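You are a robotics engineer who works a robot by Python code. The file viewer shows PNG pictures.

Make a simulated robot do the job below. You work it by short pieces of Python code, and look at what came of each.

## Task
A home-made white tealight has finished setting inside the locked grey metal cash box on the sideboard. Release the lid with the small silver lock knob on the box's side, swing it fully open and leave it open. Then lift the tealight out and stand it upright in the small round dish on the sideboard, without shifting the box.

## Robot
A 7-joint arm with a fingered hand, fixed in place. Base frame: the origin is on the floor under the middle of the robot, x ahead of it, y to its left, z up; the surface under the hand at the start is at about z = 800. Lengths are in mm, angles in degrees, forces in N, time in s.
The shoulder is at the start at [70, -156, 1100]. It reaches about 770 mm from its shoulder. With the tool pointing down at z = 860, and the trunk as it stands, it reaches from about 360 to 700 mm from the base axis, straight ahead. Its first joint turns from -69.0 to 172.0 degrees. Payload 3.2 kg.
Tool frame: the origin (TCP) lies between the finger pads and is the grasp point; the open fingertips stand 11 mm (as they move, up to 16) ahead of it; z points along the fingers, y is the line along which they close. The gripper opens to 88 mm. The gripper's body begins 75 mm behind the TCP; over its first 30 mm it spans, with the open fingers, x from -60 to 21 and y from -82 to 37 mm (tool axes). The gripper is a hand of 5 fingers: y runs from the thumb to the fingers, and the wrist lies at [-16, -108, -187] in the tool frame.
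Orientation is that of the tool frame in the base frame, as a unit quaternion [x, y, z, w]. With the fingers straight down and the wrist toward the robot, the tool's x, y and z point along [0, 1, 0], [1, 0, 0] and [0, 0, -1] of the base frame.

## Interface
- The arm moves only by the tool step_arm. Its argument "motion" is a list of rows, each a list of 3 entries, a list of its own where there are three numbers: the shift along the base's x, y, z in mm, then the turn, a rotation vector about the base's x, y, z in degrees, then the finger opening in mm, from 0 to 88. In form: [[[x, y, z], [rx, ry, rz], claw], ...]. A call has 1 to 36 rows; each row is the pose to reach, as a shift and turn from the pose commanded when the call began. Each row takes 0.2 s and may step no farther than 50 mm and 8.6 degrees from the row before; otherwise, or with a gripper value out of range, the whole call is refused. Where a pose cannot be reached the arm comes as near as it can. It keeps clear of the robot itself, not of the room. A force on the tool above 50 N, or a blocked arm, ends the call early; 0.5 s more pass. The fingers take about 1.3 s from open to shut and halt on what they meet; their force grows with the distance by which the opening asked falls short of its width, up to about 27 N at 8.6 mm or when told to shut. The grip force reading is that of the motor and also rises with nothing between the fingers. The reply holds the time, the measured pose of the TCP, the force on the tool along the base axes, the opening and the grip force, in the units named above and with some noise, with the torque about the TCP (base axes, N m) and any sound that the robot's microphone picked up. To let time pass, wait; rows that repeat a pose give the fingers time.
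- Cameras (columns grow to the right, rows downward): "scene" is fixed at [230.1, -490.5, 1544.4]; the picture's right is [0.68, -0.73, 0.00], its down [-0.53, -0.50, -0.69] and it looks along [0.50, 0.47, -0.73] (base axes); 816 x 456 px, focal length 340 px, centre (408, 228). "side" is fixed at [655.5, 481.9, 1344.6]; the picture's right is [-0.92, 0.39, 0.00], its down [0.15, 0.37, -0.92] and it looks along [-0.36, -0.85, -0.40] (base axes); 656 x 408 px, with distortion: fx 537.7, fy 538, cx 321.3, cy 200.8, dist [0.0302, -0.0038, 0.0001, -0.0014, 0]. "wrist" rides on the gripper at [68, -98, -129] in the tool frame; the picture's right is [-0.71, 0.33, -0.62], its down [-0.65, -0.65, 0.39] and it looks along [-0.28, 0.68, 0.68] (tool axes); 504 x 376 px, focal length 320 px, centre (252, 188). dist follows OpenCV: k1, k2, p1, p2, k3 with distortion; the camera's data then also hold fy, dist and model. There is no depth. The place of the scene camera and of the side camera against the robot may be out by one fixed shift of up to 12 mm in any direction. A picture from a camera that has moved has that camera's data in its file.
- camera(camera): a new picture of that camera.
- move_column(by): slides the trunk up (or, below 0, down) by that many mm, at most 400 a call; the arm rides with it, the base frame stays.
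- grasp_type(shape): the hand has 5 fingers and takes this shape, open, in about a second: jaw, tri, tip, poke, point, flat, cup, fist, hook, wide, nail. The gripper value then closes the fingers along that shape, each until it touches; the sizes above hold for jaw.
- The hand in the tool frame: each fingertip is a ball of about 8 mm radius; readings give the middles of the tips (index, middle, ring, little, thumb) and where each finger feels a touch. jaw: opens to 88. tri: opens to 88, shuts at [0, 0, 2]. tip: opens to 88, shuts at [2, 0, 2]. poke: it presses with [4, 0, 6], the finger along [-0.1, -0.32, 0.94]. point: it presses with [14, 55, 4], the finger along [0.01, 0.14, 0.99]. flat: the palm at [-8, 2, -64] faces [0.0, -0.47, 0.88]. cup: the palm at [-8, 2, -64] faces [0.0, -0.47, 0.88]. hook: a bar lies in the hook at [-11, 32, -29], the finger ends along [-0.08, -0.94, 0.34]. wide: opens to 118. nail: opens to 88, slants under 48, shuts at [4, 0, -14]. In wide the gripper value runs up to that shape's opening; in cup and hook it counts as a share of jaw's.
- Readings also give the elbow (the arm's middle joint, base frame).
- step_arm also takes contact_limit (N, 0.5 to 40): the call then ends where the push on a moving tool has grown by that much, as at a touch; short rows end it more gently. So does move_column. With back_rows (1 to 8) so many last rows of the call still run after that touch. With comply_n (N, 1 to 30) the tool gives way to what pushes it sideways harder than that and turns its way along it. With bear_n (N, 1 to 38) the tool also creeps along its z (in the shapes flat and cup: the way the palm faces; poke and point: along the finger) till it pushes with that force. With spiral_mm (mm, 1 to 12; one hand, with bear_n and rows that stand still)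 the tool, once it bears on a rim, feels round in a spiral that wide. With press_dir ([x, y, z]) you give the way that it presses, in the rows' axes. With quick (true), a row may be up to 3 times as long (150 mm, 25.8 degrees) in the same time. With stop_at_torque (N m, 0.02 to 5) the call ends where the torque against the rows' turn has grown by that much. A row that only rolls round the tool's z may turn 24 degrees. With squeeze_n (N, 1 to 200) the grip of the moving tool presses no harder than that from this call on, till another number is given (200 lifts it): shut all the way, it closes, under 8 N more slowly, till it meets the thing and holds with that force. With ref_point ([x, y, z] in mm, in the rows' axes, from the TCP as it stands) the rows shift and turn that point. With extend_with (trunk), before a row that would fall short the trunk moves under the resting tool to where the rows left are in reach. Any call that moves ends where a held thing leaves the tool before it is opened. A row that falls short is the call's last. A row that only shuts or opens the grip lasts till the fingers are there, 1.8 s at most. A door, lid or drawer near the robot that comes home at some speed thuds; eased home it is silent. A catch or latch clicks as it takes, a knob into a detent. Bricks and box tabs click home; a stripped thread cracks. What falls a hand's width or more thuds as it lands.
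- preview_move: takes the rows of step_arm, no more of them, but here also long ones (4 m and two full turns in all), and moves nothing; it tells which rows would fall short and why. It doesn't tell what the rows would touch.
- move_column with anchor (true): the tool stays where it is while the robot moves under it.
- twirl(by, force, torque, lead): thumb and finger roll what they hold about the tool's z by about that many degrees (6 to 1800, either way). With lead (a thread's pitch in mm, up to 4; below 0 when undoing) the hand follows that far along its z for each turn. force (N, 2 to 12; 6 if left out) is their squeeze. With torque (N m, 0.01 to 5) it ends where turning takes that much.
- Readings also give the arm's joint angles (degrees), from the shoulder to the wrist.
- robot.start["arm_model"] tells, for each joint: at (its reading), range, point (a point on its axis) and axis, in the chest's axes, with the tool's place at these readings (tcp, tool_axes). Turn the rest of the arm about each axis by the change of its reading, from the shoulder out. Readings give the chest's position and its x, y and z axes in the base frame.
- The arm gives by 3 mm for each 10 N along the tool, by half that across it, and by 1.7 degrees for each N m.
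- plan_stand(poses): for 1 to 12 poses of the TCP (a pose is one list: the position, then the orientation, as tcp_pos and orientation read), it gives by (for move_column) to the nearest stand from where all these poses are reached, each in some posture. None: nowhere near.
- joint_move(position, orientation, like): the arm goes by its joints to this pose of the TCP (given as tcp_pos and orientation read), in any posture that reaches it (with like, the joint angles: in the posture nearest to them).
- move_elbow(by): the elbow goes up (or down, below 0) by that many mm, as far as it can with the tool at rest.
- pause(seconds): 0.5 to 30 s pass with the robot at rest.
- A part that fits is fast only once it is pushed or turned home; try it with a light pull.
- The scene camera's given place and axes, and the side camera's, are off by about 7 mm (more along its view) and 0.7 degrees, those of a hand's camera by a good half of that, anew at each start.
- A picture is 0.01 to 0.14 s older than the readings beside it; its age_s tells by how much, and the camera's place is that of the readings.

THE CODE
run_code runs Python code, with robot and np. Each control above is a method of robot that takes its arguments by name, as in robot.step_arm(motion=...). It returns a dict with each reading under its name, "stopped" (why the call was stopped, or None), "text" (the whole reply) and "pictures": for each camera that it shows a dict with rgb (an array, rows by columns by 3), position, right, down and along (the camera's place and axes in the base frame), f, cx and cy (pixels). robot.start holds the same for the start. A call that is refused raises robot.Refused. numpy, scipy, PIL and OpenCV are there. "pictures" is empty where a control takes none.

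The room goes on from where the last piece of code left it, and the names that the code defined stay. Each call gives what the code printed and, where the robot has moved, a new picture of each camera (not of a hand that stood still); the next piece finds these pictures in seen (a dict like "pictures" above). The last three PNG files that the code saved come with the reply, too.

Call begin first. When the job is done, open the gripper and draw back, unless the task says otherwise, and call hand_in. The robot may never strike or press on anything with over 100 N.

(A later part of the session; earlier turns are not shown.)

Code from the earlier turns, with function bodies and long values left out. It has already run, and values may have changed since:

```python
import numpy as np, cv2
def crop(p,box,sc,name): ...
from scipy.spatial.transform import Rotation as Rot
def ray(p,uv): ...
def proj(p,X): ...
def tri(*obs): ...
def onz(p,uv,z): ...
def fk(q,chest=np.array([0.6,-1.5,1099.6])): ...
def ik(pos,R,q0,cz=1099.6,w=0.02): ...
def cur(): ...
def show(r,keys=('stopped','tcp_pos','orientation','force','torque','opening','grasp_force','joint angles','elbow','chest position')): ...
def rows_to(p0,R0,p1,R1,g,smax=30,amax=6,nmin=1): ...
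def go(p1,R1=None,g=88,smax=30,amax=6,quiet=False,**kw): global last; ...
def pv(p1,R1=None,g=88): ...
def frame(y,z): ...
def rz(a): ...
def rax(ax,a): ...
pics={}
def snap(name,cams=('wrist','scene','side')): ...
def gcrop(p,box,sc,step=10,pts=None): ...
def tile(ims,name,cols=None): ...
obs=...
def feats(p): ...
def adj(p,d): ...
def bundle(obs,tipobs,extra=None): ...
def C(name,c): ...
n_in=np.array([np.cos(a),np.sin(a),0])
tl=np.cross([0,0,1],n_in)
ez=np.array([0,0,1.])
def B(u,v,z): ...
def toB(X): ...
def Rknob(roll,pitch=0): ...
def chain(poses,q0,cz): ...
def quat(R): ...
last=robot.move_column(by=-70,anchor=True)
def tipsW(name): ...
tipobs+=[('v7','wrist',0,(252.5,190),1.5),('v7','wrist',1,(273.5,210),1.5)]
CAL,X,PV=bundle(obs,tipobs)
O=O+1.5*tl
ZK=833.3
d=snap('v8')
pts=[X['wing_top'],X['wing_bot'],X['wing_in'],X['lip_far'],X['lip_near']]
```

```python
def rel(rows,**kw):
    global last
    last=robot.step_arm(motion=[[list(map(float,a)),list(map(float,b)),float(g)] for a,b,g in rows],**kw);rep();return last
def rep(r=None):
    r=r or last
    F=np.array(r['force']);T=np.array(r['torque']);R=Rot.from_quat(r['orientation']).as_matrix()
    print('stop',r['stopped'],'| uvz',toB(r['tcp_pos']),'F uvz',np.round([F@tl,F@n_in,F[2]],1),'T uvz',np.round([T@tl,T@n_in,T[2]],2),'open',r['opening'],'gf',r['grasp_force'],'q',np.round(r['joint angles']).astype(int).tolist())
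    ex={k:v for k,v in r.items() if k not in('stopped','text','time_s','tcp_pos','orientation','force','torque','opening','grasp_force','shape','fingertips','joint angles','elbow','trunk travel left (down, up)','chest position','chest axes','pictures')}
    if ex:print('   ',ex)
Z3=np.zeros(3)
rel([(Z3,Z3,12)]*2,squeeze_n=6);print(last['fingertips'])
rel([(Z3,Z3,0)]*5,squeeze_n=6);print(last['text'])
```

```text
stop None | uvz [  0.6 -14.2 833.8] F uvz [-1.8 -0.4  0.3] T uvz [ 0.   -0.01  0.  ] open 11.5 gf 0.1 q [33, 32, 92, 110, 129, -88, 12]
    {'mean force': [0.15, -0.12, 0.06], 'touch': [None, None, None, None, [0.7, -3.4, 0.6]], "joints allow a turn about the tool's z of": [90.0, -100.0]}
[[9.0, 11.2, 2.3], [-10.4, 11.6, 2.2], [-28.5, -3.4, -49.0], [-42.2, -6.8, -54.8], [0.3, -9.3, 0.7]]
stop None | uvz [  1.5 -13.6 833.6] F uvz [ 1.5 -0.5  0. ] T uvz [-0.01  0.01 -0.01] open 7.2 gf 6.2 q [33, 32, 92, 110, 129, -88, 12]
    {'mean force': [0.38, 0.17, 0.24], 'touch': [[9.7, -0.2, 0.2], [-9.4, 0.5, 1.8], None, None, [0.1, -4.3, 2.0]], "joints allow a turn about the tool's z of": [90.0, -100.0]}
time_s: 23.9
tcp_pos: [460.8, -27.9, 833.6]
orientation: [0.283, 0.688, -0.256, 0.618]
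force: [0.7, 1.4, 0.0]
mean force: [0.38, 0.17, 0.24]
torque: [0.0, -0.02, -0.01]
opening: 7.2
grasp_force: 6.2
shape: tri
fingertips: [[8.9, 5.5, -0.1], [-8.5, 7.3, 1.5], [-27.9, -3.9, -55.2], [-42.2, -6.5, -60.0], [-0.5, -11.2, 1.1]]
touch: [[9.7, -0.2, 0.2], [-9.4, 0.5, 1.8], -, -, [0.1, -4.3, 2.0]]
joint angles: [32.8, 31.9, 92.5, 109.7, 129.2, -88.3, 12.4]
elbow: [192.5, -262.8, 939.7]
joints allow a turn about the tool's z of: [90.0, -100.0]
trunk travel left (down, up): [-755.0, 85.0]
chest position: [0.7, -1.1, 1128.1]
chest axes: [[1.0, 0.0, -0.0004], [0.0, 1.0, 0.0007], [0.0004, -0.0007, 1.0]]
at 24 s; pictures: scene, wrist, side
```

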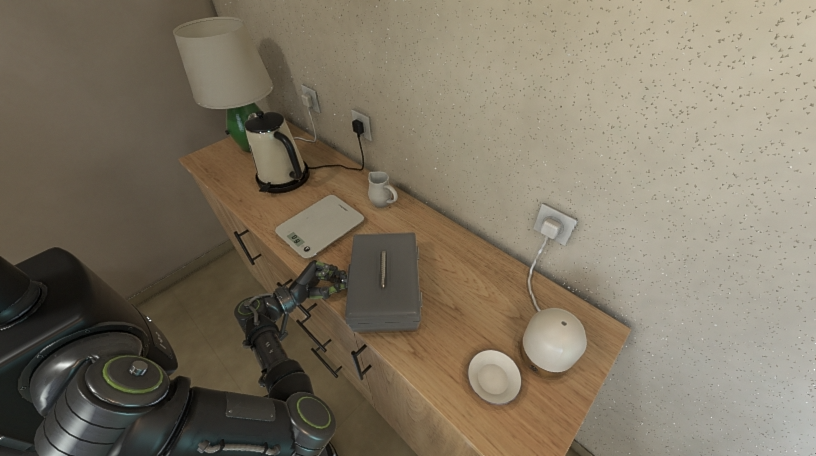

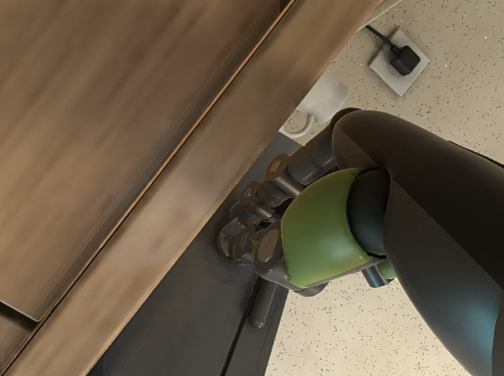

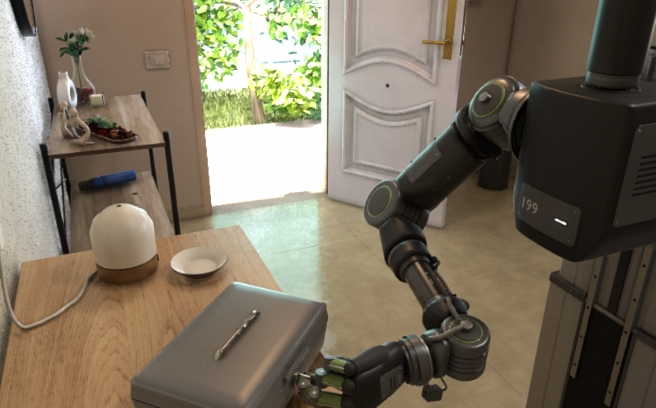

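```python
rel([(Z3,Z3,0)]*3,squeeze_n=12)
Kax=B(-0.8,-12,ZK)
def rollnow():
    y=cur()[1][:,1]; return np.degrees(np.arctan2(y@np.cross(n_in,tl),y@tl))
ref=(Kax-cur()[0]);print(ref)
ref=-2*tl
rel([(Z3,n_in*2*i,0) for i in range(1,7)]+[(Z3,n_in*12,0)]*2,ref_point=ref.tolist(),stop_at_torque=0.15)
print(rollnow(),last['fingertips'])
d=snap('v9')
tile([gcrop(C('v9','wrist'),(190,170,310,290),7),gcrop(C('v9','side'),(260,338,350,408),9)],'a.png')
```

```text
stop None | uvz [  1.6 -14.1 833.5] F uvz [ 0.4 -0.9 -0.2] T uvz [-0.03 -0.01 -0.01] open 2.0 gf 12.3 q [33, 32, 92, 110, 129, -88, 12]
    {'mean force': [0.27, 0.59, 0.46], 'touch': [[9.2, 0.2, 0.5], [-9.8, -0.3, 4.3], None, None, [-0.1, -4.4, 0.6]], "joints allow a turn about the tool's z of": [90.0, -100.0]}
[-0.22160489 -3.14768996 -0.2       ]
stop None | uvz [  1.6 -14.2 833.4] F uvz [ 0.9 -2.3  0.8] T uvz [-0.02 -0.05  0.02] open 0.4 gf 12.1 q [31, 31, 91, 106, 120, -89, 26]
    {'mean force': [-0.57, 1.61, 0.3], 'touch': [[8.0, -1.5, -2.4], [-9.2, 2.2, 3.8], None, None, [0.0, -3.9, 1.0]], "joints allow a turn about the tool's z of": [80.0, -120.0]}
11.865207061168585 [[10.1, 4.2, 0.5], [-8.9, 6.6, 2.5], [-28.3, -2.9, -56.1], [-42.2, -6.5, -60.0], [-0.5, -9.1, 0.9]]
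at 27 s; pictures: scene, wrist, side, a.png
```

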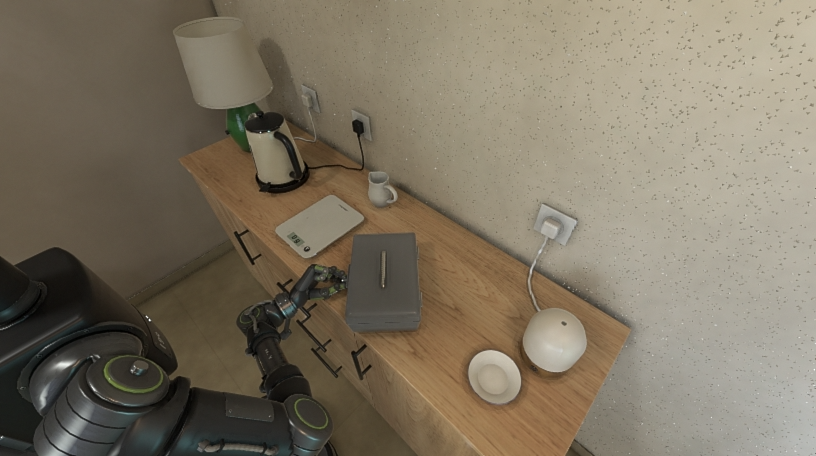

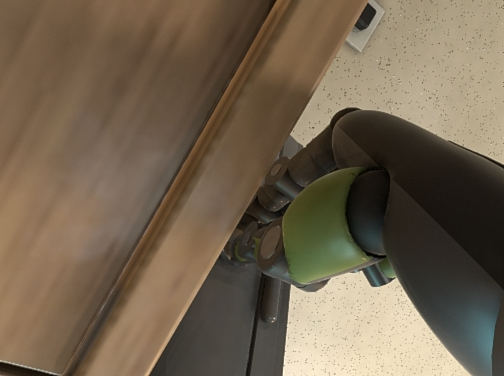

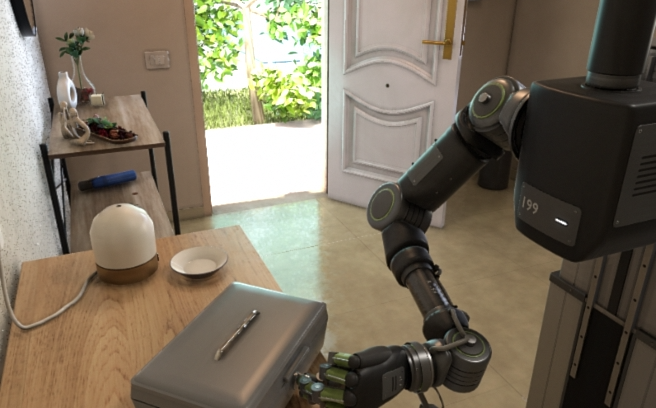

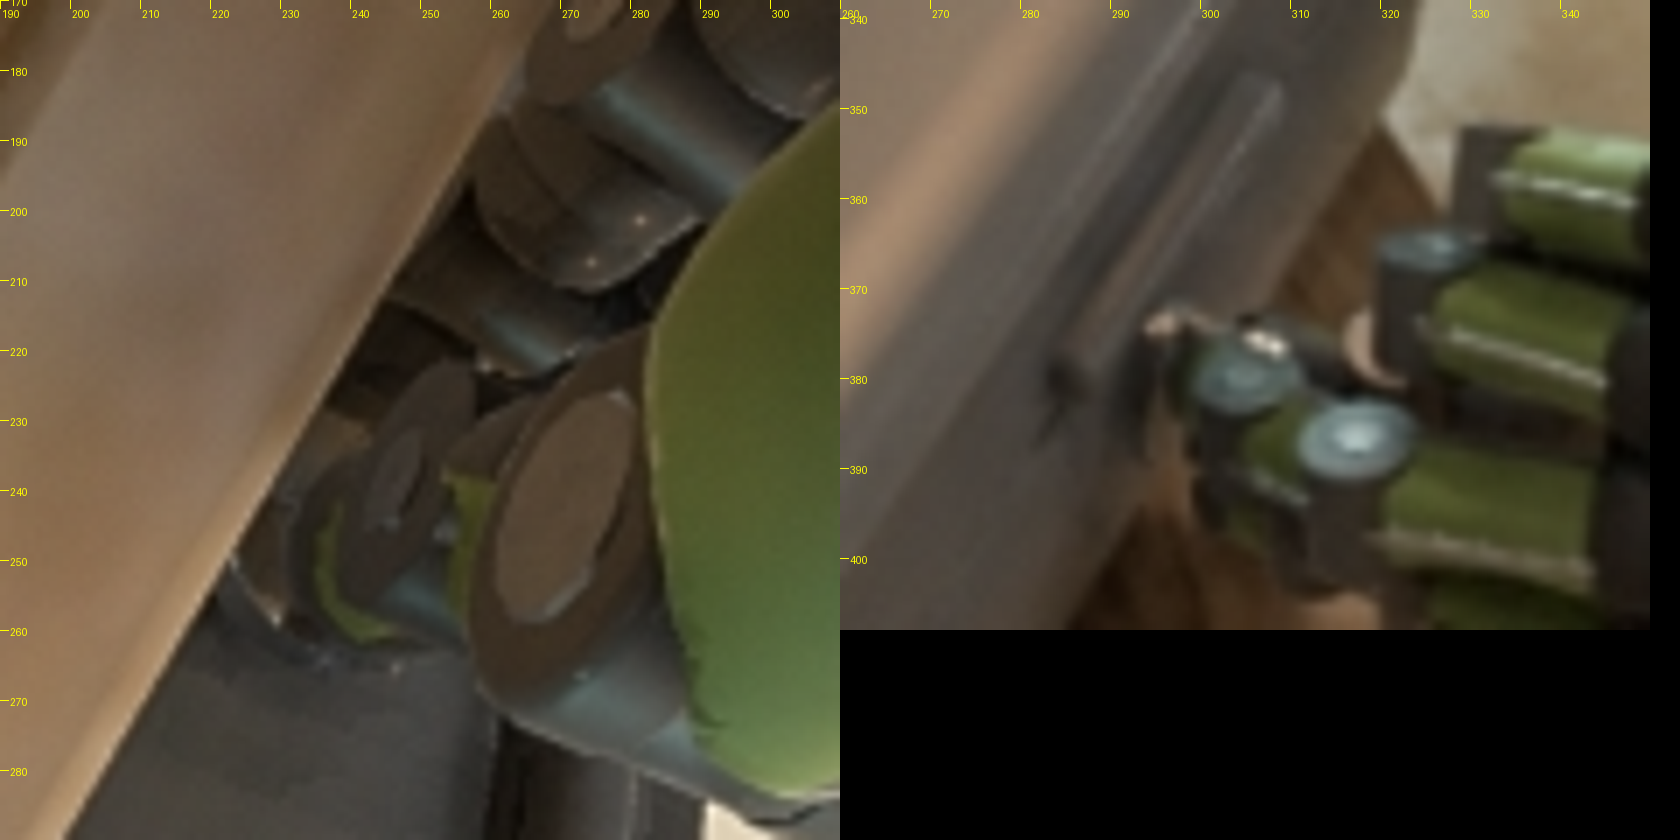

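```python
def turn(da,step=2,hold=2,g=0,**kw):
    n=int(np.ceil(abs(da)/step));R=cur()[1]
    r=rel([(Z3,n_in*da*i/n,g) for i in range(1,n+1)]+[(Z3,n_in*da,g)]*hold,ref_point=(-2*R[:,1]).tolist(),**kw)
    t=r.get('touch')
    if t and t[0] is not None and t[1] is not None:
        print('  roll',round(rollnow(),1),'wing rel',round(np.degrees(np.arctan2(t[0][1]-t[1][1],t[0][0]-t[1][0])),1),r['fingertips'][:2],r['fingertips'][4])
    else: print('  roll',round(rollnow(),1),r['fingertips'][:2],r['fingertips'][4])
    return r
turn(-12,stop_at_torque=0.2)
turn(-12,stop_at_torque=0.15)
d=snap('v10')
tile([gcrop(C('v10','wrist'),(190,170,310,290),7),gcrop(C('v10','side'),(260,338,350,408),9)],'a.png')
```

```text
stop None | uvz [  1.7 -14.  834.1] F uvz [ 0.2 -1.9 -0.9] T uvz [ 0.04  0.04 -0.02] open 1.2 gf 11.7 q [33, 32, 92, 110, 129, -88, 12]
    {'mean force': [-0.48, 1.53, 0.22], 'touch': [[8.8, 0.3, 0.1], [-9.0, -0.1, 2.3], None, None, [-0.6, -3.0, 0.8]], "joints allow a turn about the tool's z of": [90.0, -100.0]}
  roll -0.3 wing rel 1.3 [[9.0, 5.6, 0.0], [-9.4, 5.3, 1.7]] [0.0, -9.4, 1.2]
stop None | uvz [  1.5 -14.  833.6] F uvz [ 2.3 -1.1 -0.4] T uvz [ 0.04  0.05 -0.04] open 1.3 gf 12.0 q [34, 31, 94, 112, 139, -90, -1]
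    {'mean force': [0.4, 2.13, -0.4], 'touch': [[10.5, 0.8, 0.3], [-9.1, -0.7, 2.5], None, None, [-0.4, -4.0, 0.9]], "joints allow a turn about the tool's z of": [100.0, -90.0]}
  roll -12.2 wing rel 4.4 [[9.4, 6.3, 1.0], [-10.3, 4.9, 2.5]] [0.0, -9.4, 1.2]
at 30 s; pictures: scene, wrist, side, a.png
```

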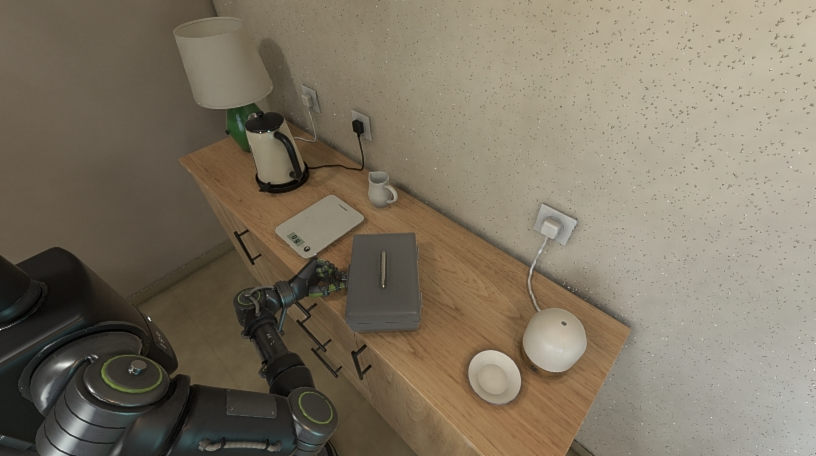

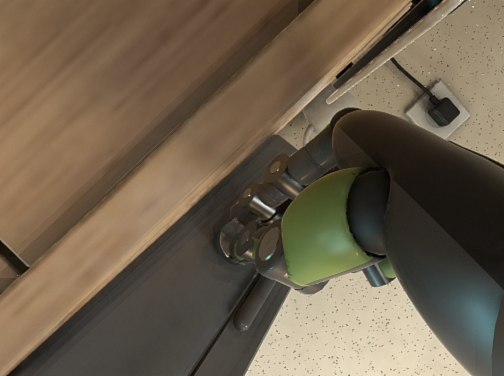

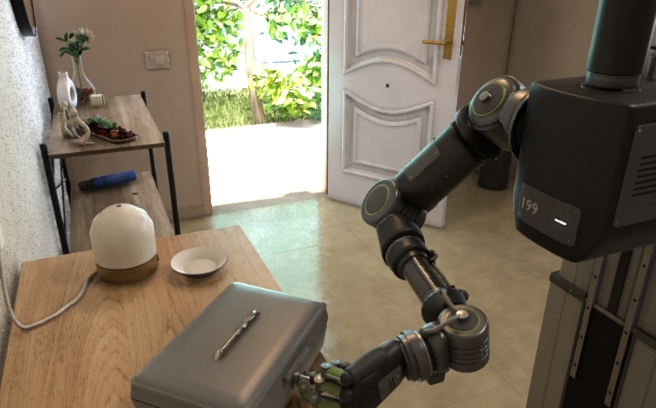

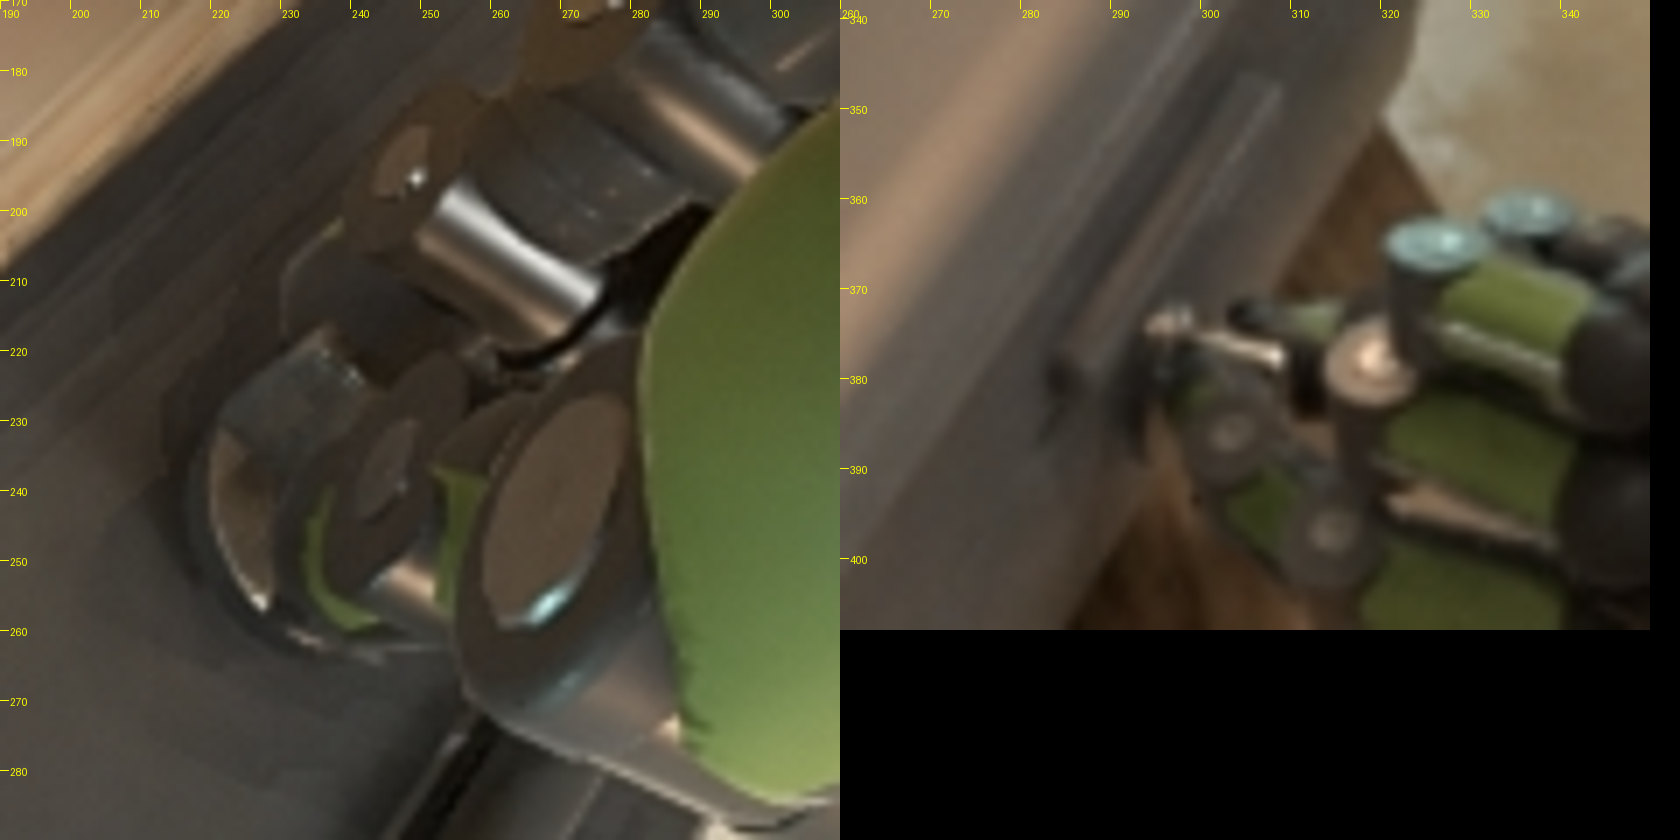

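```python
def Rk2(roll,pitch): return rax(tl,pitch)@rax(n_in,roll)@frame(tl,n_in)
Rc=Rknob(-12,6)  # commanded orientation
def turn2(roll,pitch,dv=0,du=0,dz=0,step=2.5,hold=2,g=0,**kw):
    global Rc
    R1=Rk2(roll,pitch);rv=np.degrees(Rot.from_matrix(R1@Rc.T).as_rotvec());n=int(np.ceil(np.linalg.norm(rv)/step))
    dp=dv*n_in+du*tl+dz*ez
    r=rel([(dp*i/n,rv*i/n,g) for i in range(1,n+1)]+[(dp,rv,g)]*hold,ref_point=(Rc@np.array([0,-2,1.])).tolist(),**kw)
    Rc=R1 if r['stopped'] is None else cur()[1]
    t=r.get('touch');mf=np.array(r.get('mean force',r['force']))
    print('  meanF uvz',np.round([mf@tl,mf@n_in,mf[2]],1))
    if t and t[0] is not None and t[1] is not None:
        print('  roll',round(rollnow(),1),'wing rel',round(np.degrees(np.arctan2(t[0][1]-t[1][1],t[0][0]-t[1][0])),1))
    p,R=cur();print('  tips uvz',[toB(p+R@np.array(r['fingertips'][i])) for i in(0,1,4)])
    return r
pv(cur()[0],Rk2(-90,15),0)
r=turn2(-30,11,stop_at_torque=0.15,contact_limit=6)
if r['stopped'] is None: r=turn2(-48,14,dv=0.3,stop_at_torque=0.15,contact_limit=6)
d=snap('v11')
tile([gcrop(C('v11','wrist'),(190,170,310,290),7),gcrop(C('v11','side'),(260,338,350,408),9)],'a.png')
```

```text
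every row is in reach
fingertips at the last pose, as now bent (base frame): [[452.0, -34.0, 828.0], [468.0, -21.0, 828.0], [442.0, 29.0, 850.0], [449.0, 41.0, 854.0], [463.0, -31.0, 842.0]]
stop None | uvz [  1.5 -14.  831.6] F uvz [ 0.4 -1.7  0.3] T uvz [-0.08  0.03 -0.03] open 0.4 gf 11.9 q [35, 32, 101, 116, 157, -89, -21]
    {'mean force': [-1.25, 1.02, 0.11], 'touch': [[10.0, -0.2, -1.6], [-9.7, -1.4, 1.5], None, None, [-0.6, -3.6, 1.8]], "joints allow a turn about the tool's z of": [120.0, -70.0]}
  meanF uvz [-0.2 -1.6  0.1]
  roll -29.7 wing rel 3.5
  tips uvz [array([  1.5, -16.5, 821.6]), array([ 10.9, -10.3, 837.5]), array([ -6.8, -11.8, 837.1])]
stop None | uvz [  0.8 -15.4 831.8] F uvz [ 1.2 -1.8 -0.2] T uvz [-0.05 -0.01 -0.02] open 0.4 gf 11.9 q [26, 24, 116, 115, 164, -93, -48]
    {'mean force': [-0.94, 3.18, 0.29], 'touch': [[10.4, 1.2, -0.6], [-9.5, -0.2, 1.3], None, None, [-1.3, -4.8, 3.5]], "joints allow a turn about the tool's z of": [140.0, -50.0]}
  meanF uvz [ 1.6 -2.9  0.3]
  roll -47.1 wing rel 4.0
  tips uvz [array([ -2.4, -18.2, 821.7]), array([ 12.2, -11.5, 834.2]), array([ -6.6, -12. , 839.5])]
at 35 s; pictures: scene, wrist, side, a.png
```

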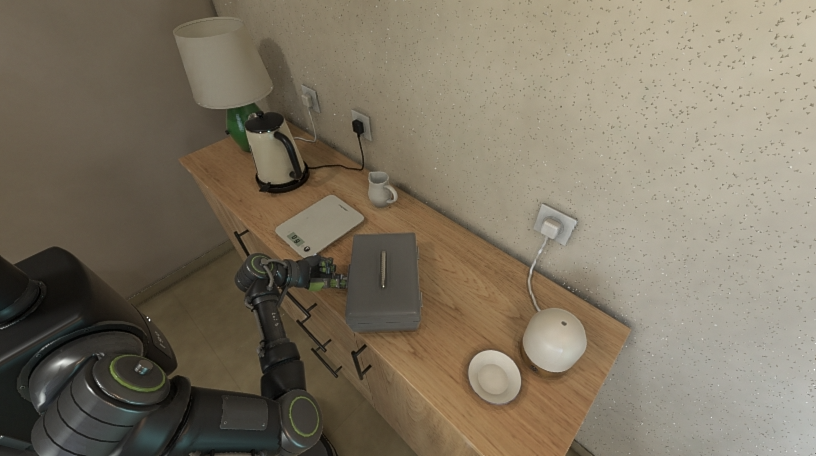

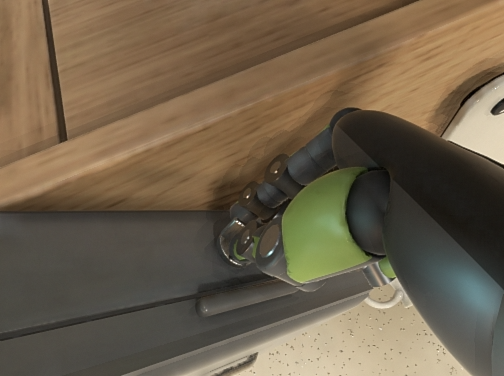

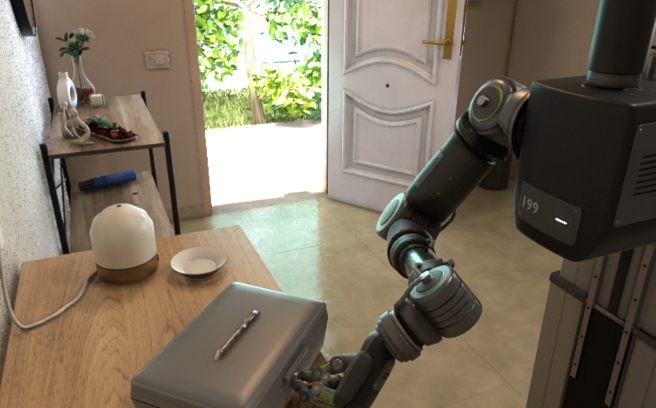

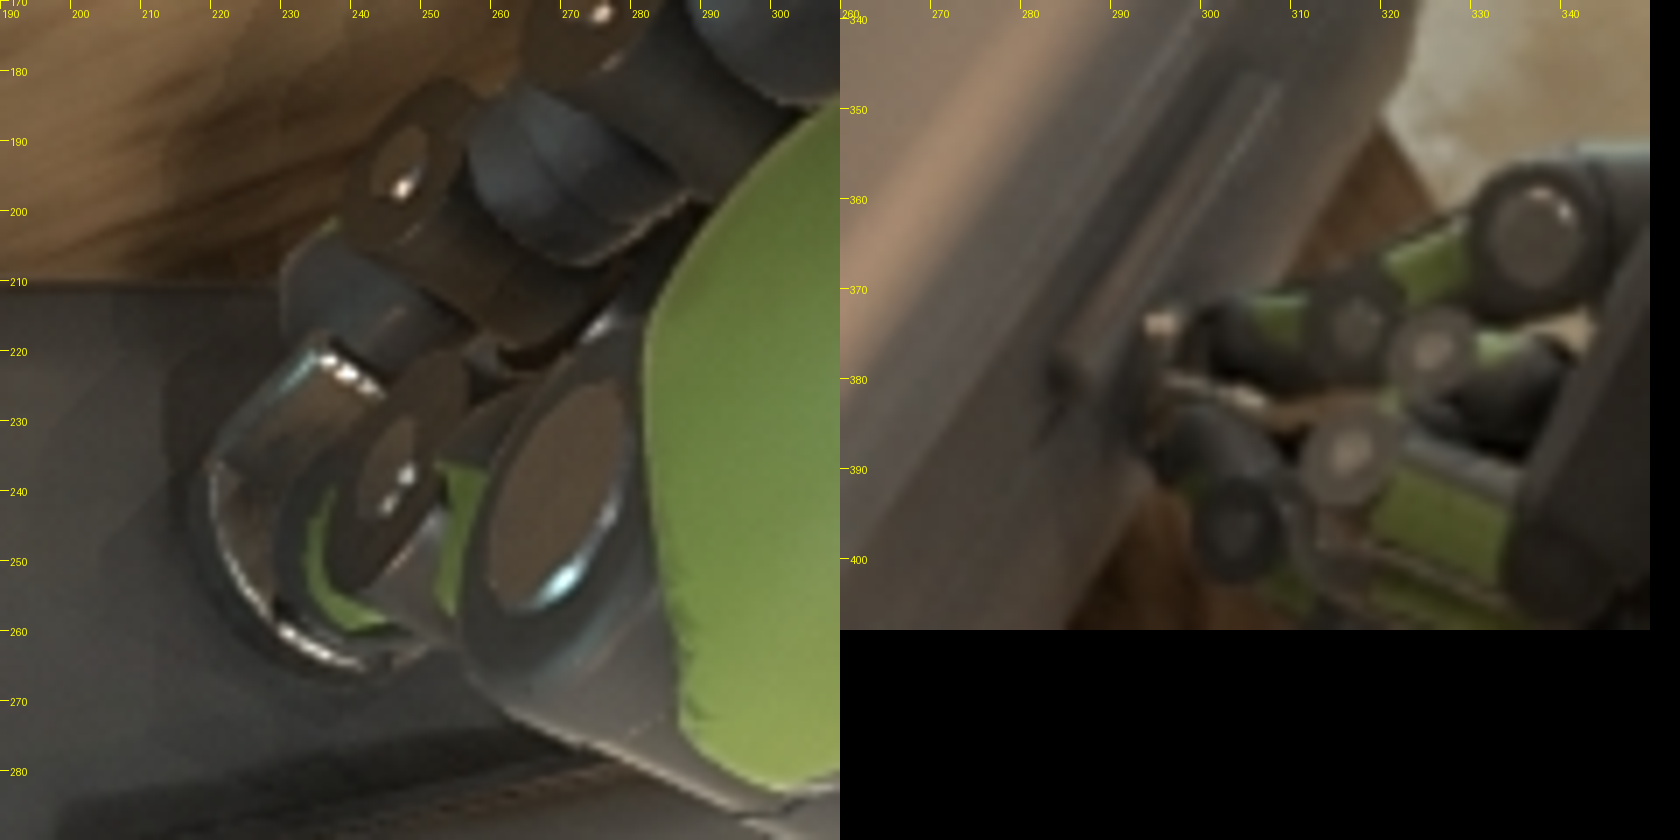

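```python
r=turn2(-70,14.5,dv=-0.3,du=0.3,stop_at_torque=0.15,contact_limit=6);print([l for l in r['text'].split('\n') if 'ound' in l])
if r['stopped'] is None: r=turn2(-88,14.5,stop_at_torque=0.15,contact_limit=6)
print(r['text'])
d=snap('v12')
tile([gcrop(C('v12','wrist'),(190,170,310,290),7),gcrop(C('v12','side'),(260,338,350,408),9)],'a.png')
```

```text
stop None | uvz [  0.7 -16.  831.4] F uvz [-0.8 -1.1  0.4] T uvz [-0.1   0.03 -0.1 ] open 0.4 gf 12.2 q [23, 12, 125, 107, 163, -103, -75]
    {'mean force': [-2.43, 0.1, 0.6], 'touch': [[9.9, 0.4, -1.4], [-9.5, -0.5, 0.9], None, None, [-0.3, -8.0, 6.0]], "joints allow a turn about the tool's z of": [160.0, -30.0]}
  meanF uvz [-1.6 -1.8  0.6]
  roll -69.5 wing rel 2.7
  tips uvz [array([ -6.2, -18.4, 823.3]), array([ 11.9, -13.5, 829.4]), array([ -3.1, -12.1, 841.2])]
[]
stop None | uvz [ -0.5 -15.6 830.8] F uvz [-0.5 -1.8 -4.9] T uvz [-0.09  0.06 -0.05] open 0.0 gf 11.9 q [19, 0, 132, 98, 154, -109, -97]
    {'mean force': [-1.45, 1.95, -3.02], 'touch': [[10.1, 1.2, -1.2], [-9.8, 1.3, 0.7], None, None, [0.3, -7.3, 5.6]], "joints allow a turn about the tool's z of": [170.0, -10.0], 'heard': 'click'}
  meanF uvz [ 0.4 -2.4 -3. ]
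  roll -88.2 wing rel -0.3
  tips uvz [array([ -9.7, -17.3, 825.2]), array([  9.8, -14. , 825.4]), array([ -0.8, -11.4, 841.2])]
time_s: 39.5
tcp_pos: [458.0, -27.9, 830.8]
orientation: [-0.293, 0.734, -0.562, 0.245]
force: [-1.6, 0.9, -4.9]
mean force: [-1.45, 1.95, -3.02]
torque: [-0.02, -0.11, -0.05]
opening: 0.0
grasp_force: 11.9
shape: tri
fingertips: [[9.4, 5.6, -0.3], [-10.1, 5.1, 2.9], [-28.3, -2.9, -56.1], [-42.2, -6.5, -60.0], [0.0, -11.1, 1.4]]
touch: [[10.1, 1.2, -1.2], [-9.8, 1.3, 0.7], -, -, [0.3, -7.3, 5.6]]
joint angles: [19.3, 0.0, 132.3, 98.3, 154.0, -109.0, -97.2]
elbow: [171.8, -134.8, 901.1]
joints allow a turn about the tool's z of: [170.0, -10.0]
trunk travel left (down, up): [-755.0, 85.0]
chest position: [1.3, -0.4, 1128.3]
chest axes: [[1.0, 0.0, -0.0006], [0.0, 1.0, 0.0001], [0.0006, -0.0001, 1.0]]
heard: click
at 39 s; pictures: scene, wrist, side, a.png
```

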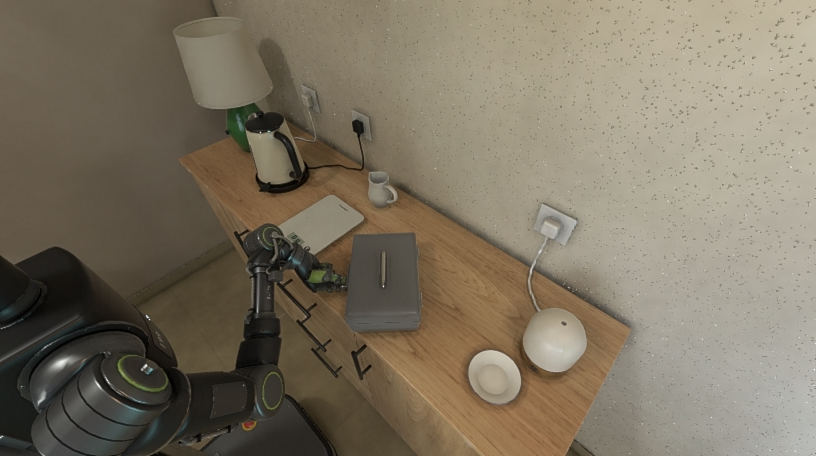

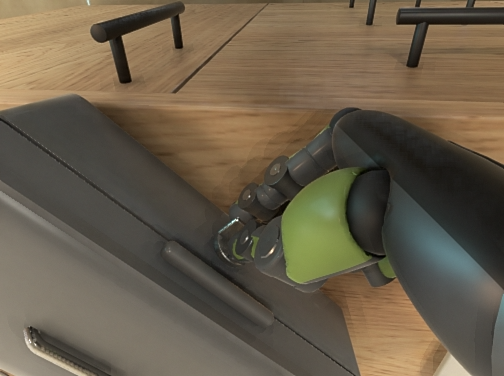

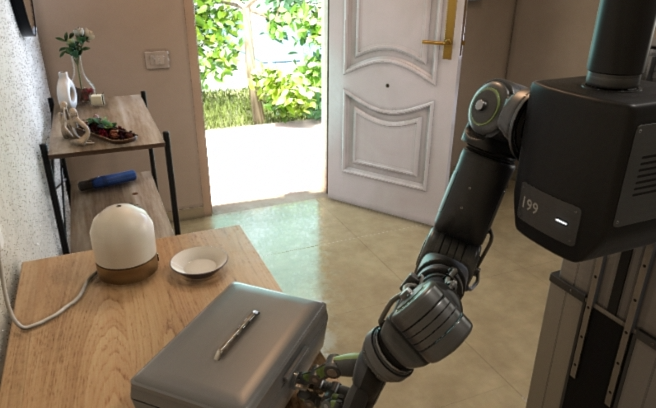

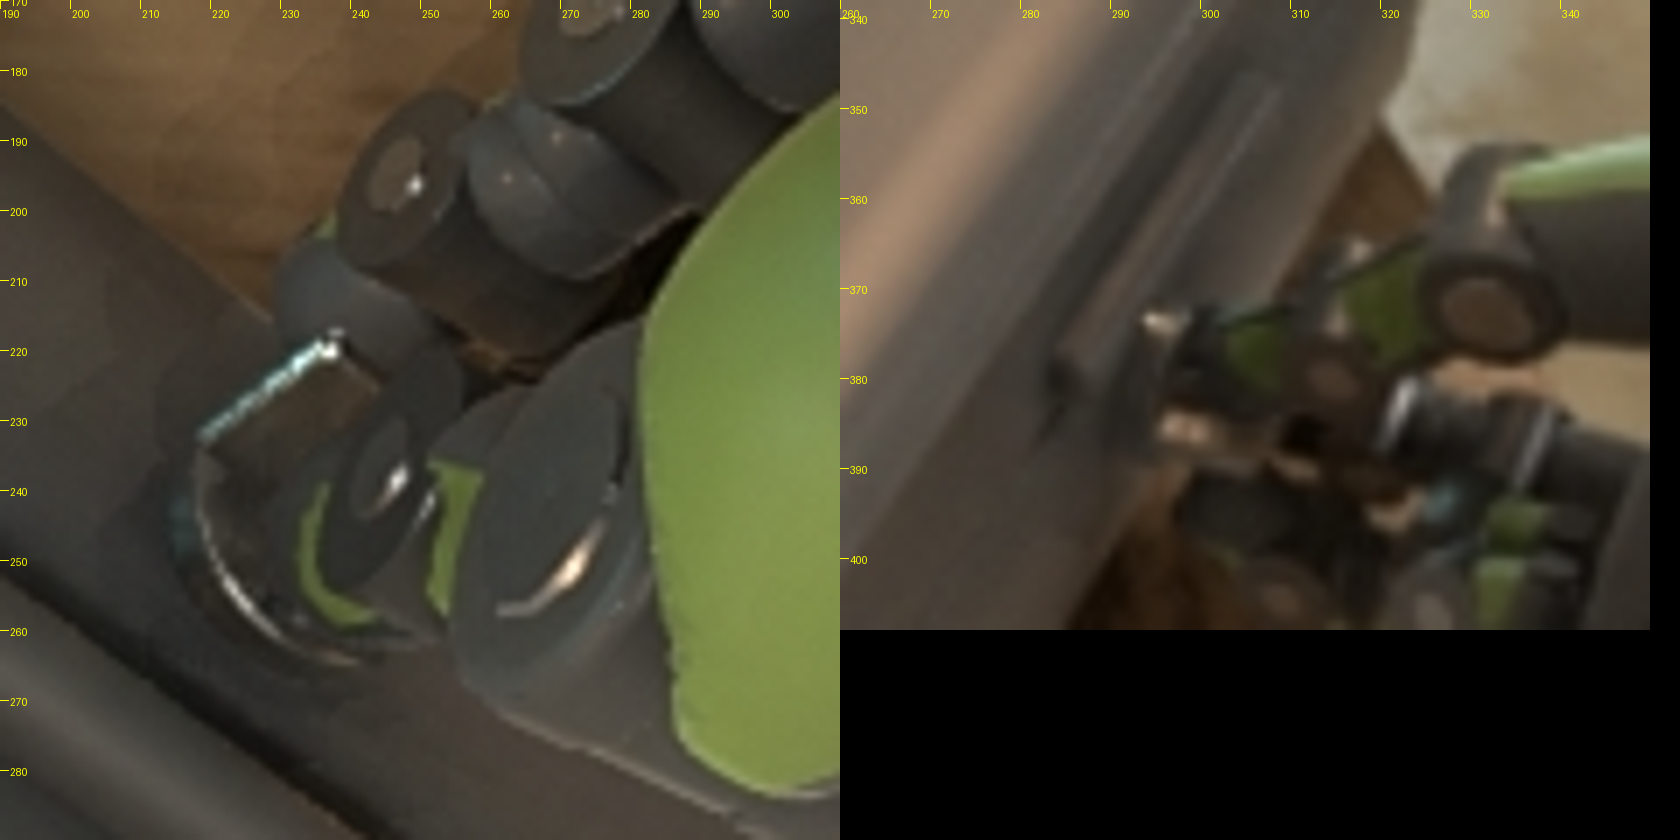

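```python
r=turn2(-95,14.5,dz=-0.5,step=1.5,stop_at_torque=0.1,contact_limit=5)
```

```text
stop None | uvz [  0.6 -14.2 831.5] F uvz [-0.9 -2.6  0.3] T uvz [-0.04  0.1  -0.04] open 0.0 gf 11.3 q [17, -6, 136, 94, 147, -110, -106]
    {'mean force': [-1.03, 0.35, 0.52], 'touch': [[10.9, 1.1, -2.1], [-8.1, -0.1, 1.7], None, None, [1.3, -5.8, 4.0]], "joints allow a turn about the tool's z of": [180.0, 0.0]}
  meanF uvz [-0.5 -1.   0.5]
  roll -94.9 wing rel 3.6
  tips uvz [array([ -9.2, -15.7, 826.9]), array([ 10. , -12.5, 825.5]), array([  0.2, -11. , 841.3])]
at 41 s; pictures: scene, wrist, side
```

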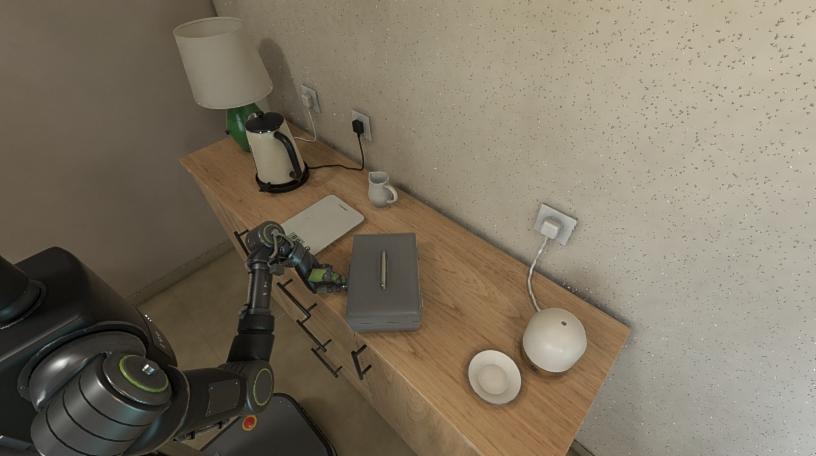

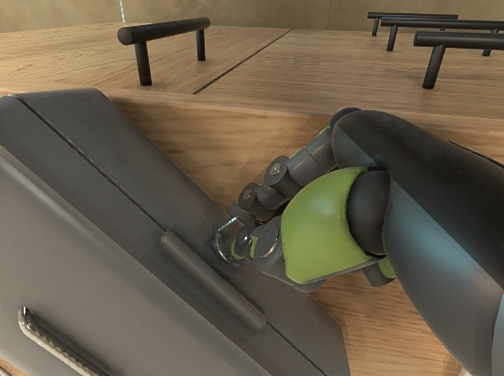

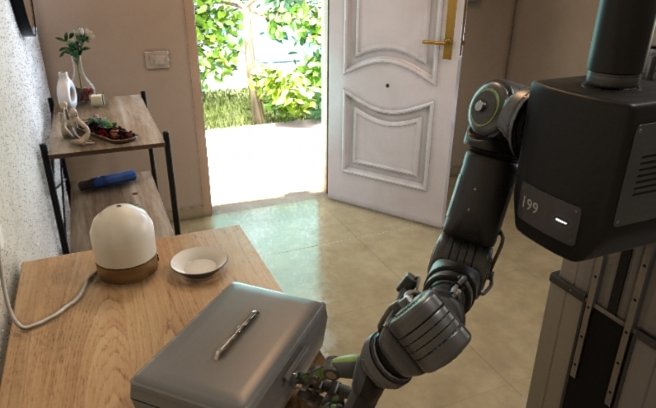

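```python
rel([(Z3,Z3,14)]*3)
zt=cur()[1][:,2]
rel([(-zt*5*i,Z3,14) for i in range(1,7)],contact_limit=5)
d=snap('v13')
def gray(p): return cv2.cvtColor(np.asarray(p['rgb']).astype(np.uint8),cv2.COLOR_RGB2GRAY).astype(np.float32)
def shift(p0,p1,box):
    a=gray(p0)[box[1]:box[3],box[0]:box[2]];b=gray(p1)[box[1]:box[3],box[0]:box[2]]
    M=np.eye(2,3,dtype=np.float32)
    try:
        cc,M=cv2.findTransformECC(a,b,M,cv2.MOTION_TRANSLATION,(3,100,1e-5),None,3)
        return M[:,2].round(2),round(cc,3)
    except Exception as e: return None
for nm,c,box in[('handle','side',(205,300,270,368)),('corner','side',(120,360,160,405)),('corner2','side',(215,272,260,300)),('dish','side',(165,240,235,285)),('far','scene',(400,225,425,250)),('near','scene',(400,310,430,338)),('nearL','scene',(343,310,365,338)),('dish','scene',(465,345,525,410))]:
    print(nm,c,shift(pics['start'][c],d[c],box))
tile([gcrop(C('v13','wrist'),(130,170,310,350),5,pts=pts),gcrop(C('v13','side'),(260,338,350,408),9)],'a.png')
```

```text
stop None | uvz [ -0.8 -12.9 836.1] F uvz [-0.4  3.3  8.7] T uvz [0.21 0.01 0.  ] open 14.9 gf 0.1 q [18, -6, 136, 95, 147, -110, -106]
    {'mean force': [0.34, -0.8, 2.49], 'touch': [None, [-9.8, 41.7, -24.6], None, None, [0.6, -22.7, 5.4]], "joints allow a turn about the tool's z of": [180.0, 0.0]}
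stop None | uvz [ -0.6 -43.7 838.6] F uvz [ 0.4 -0.6  0.4] T uvz [ 0.04 -0.02  0.01] open 15.3 gf 0.1 q [18, -6, 131, 95, 149, -114, -103]
    {"joints allow a turn about the tool's z of": [180.0, 0.0]}
handle side (array([-0.28, -0.63], dtype=float32), 0.939)
corner side (array([-0.29,  0.07], dtype=float32), 0.971)
corner2 side (array([-0.79, -0.43], dtype=float32), 0.921)
dish side (array([0.05, 0.14], dtype=float32), 0.98)
far scene (array([ 0.11, -0.1 ], dtype=float32), 0.931)
near scene (array([ 0.06, -0.09], dtype=float32), 0.967)
nearL scene (array([ 0.31, -0.11], dtype=float32), 0.759)
dish scene (array([0.02, 0.  ], dtype=float32), 0.99)
at 45 s; pictures: scene, wrist, side, a.png
```

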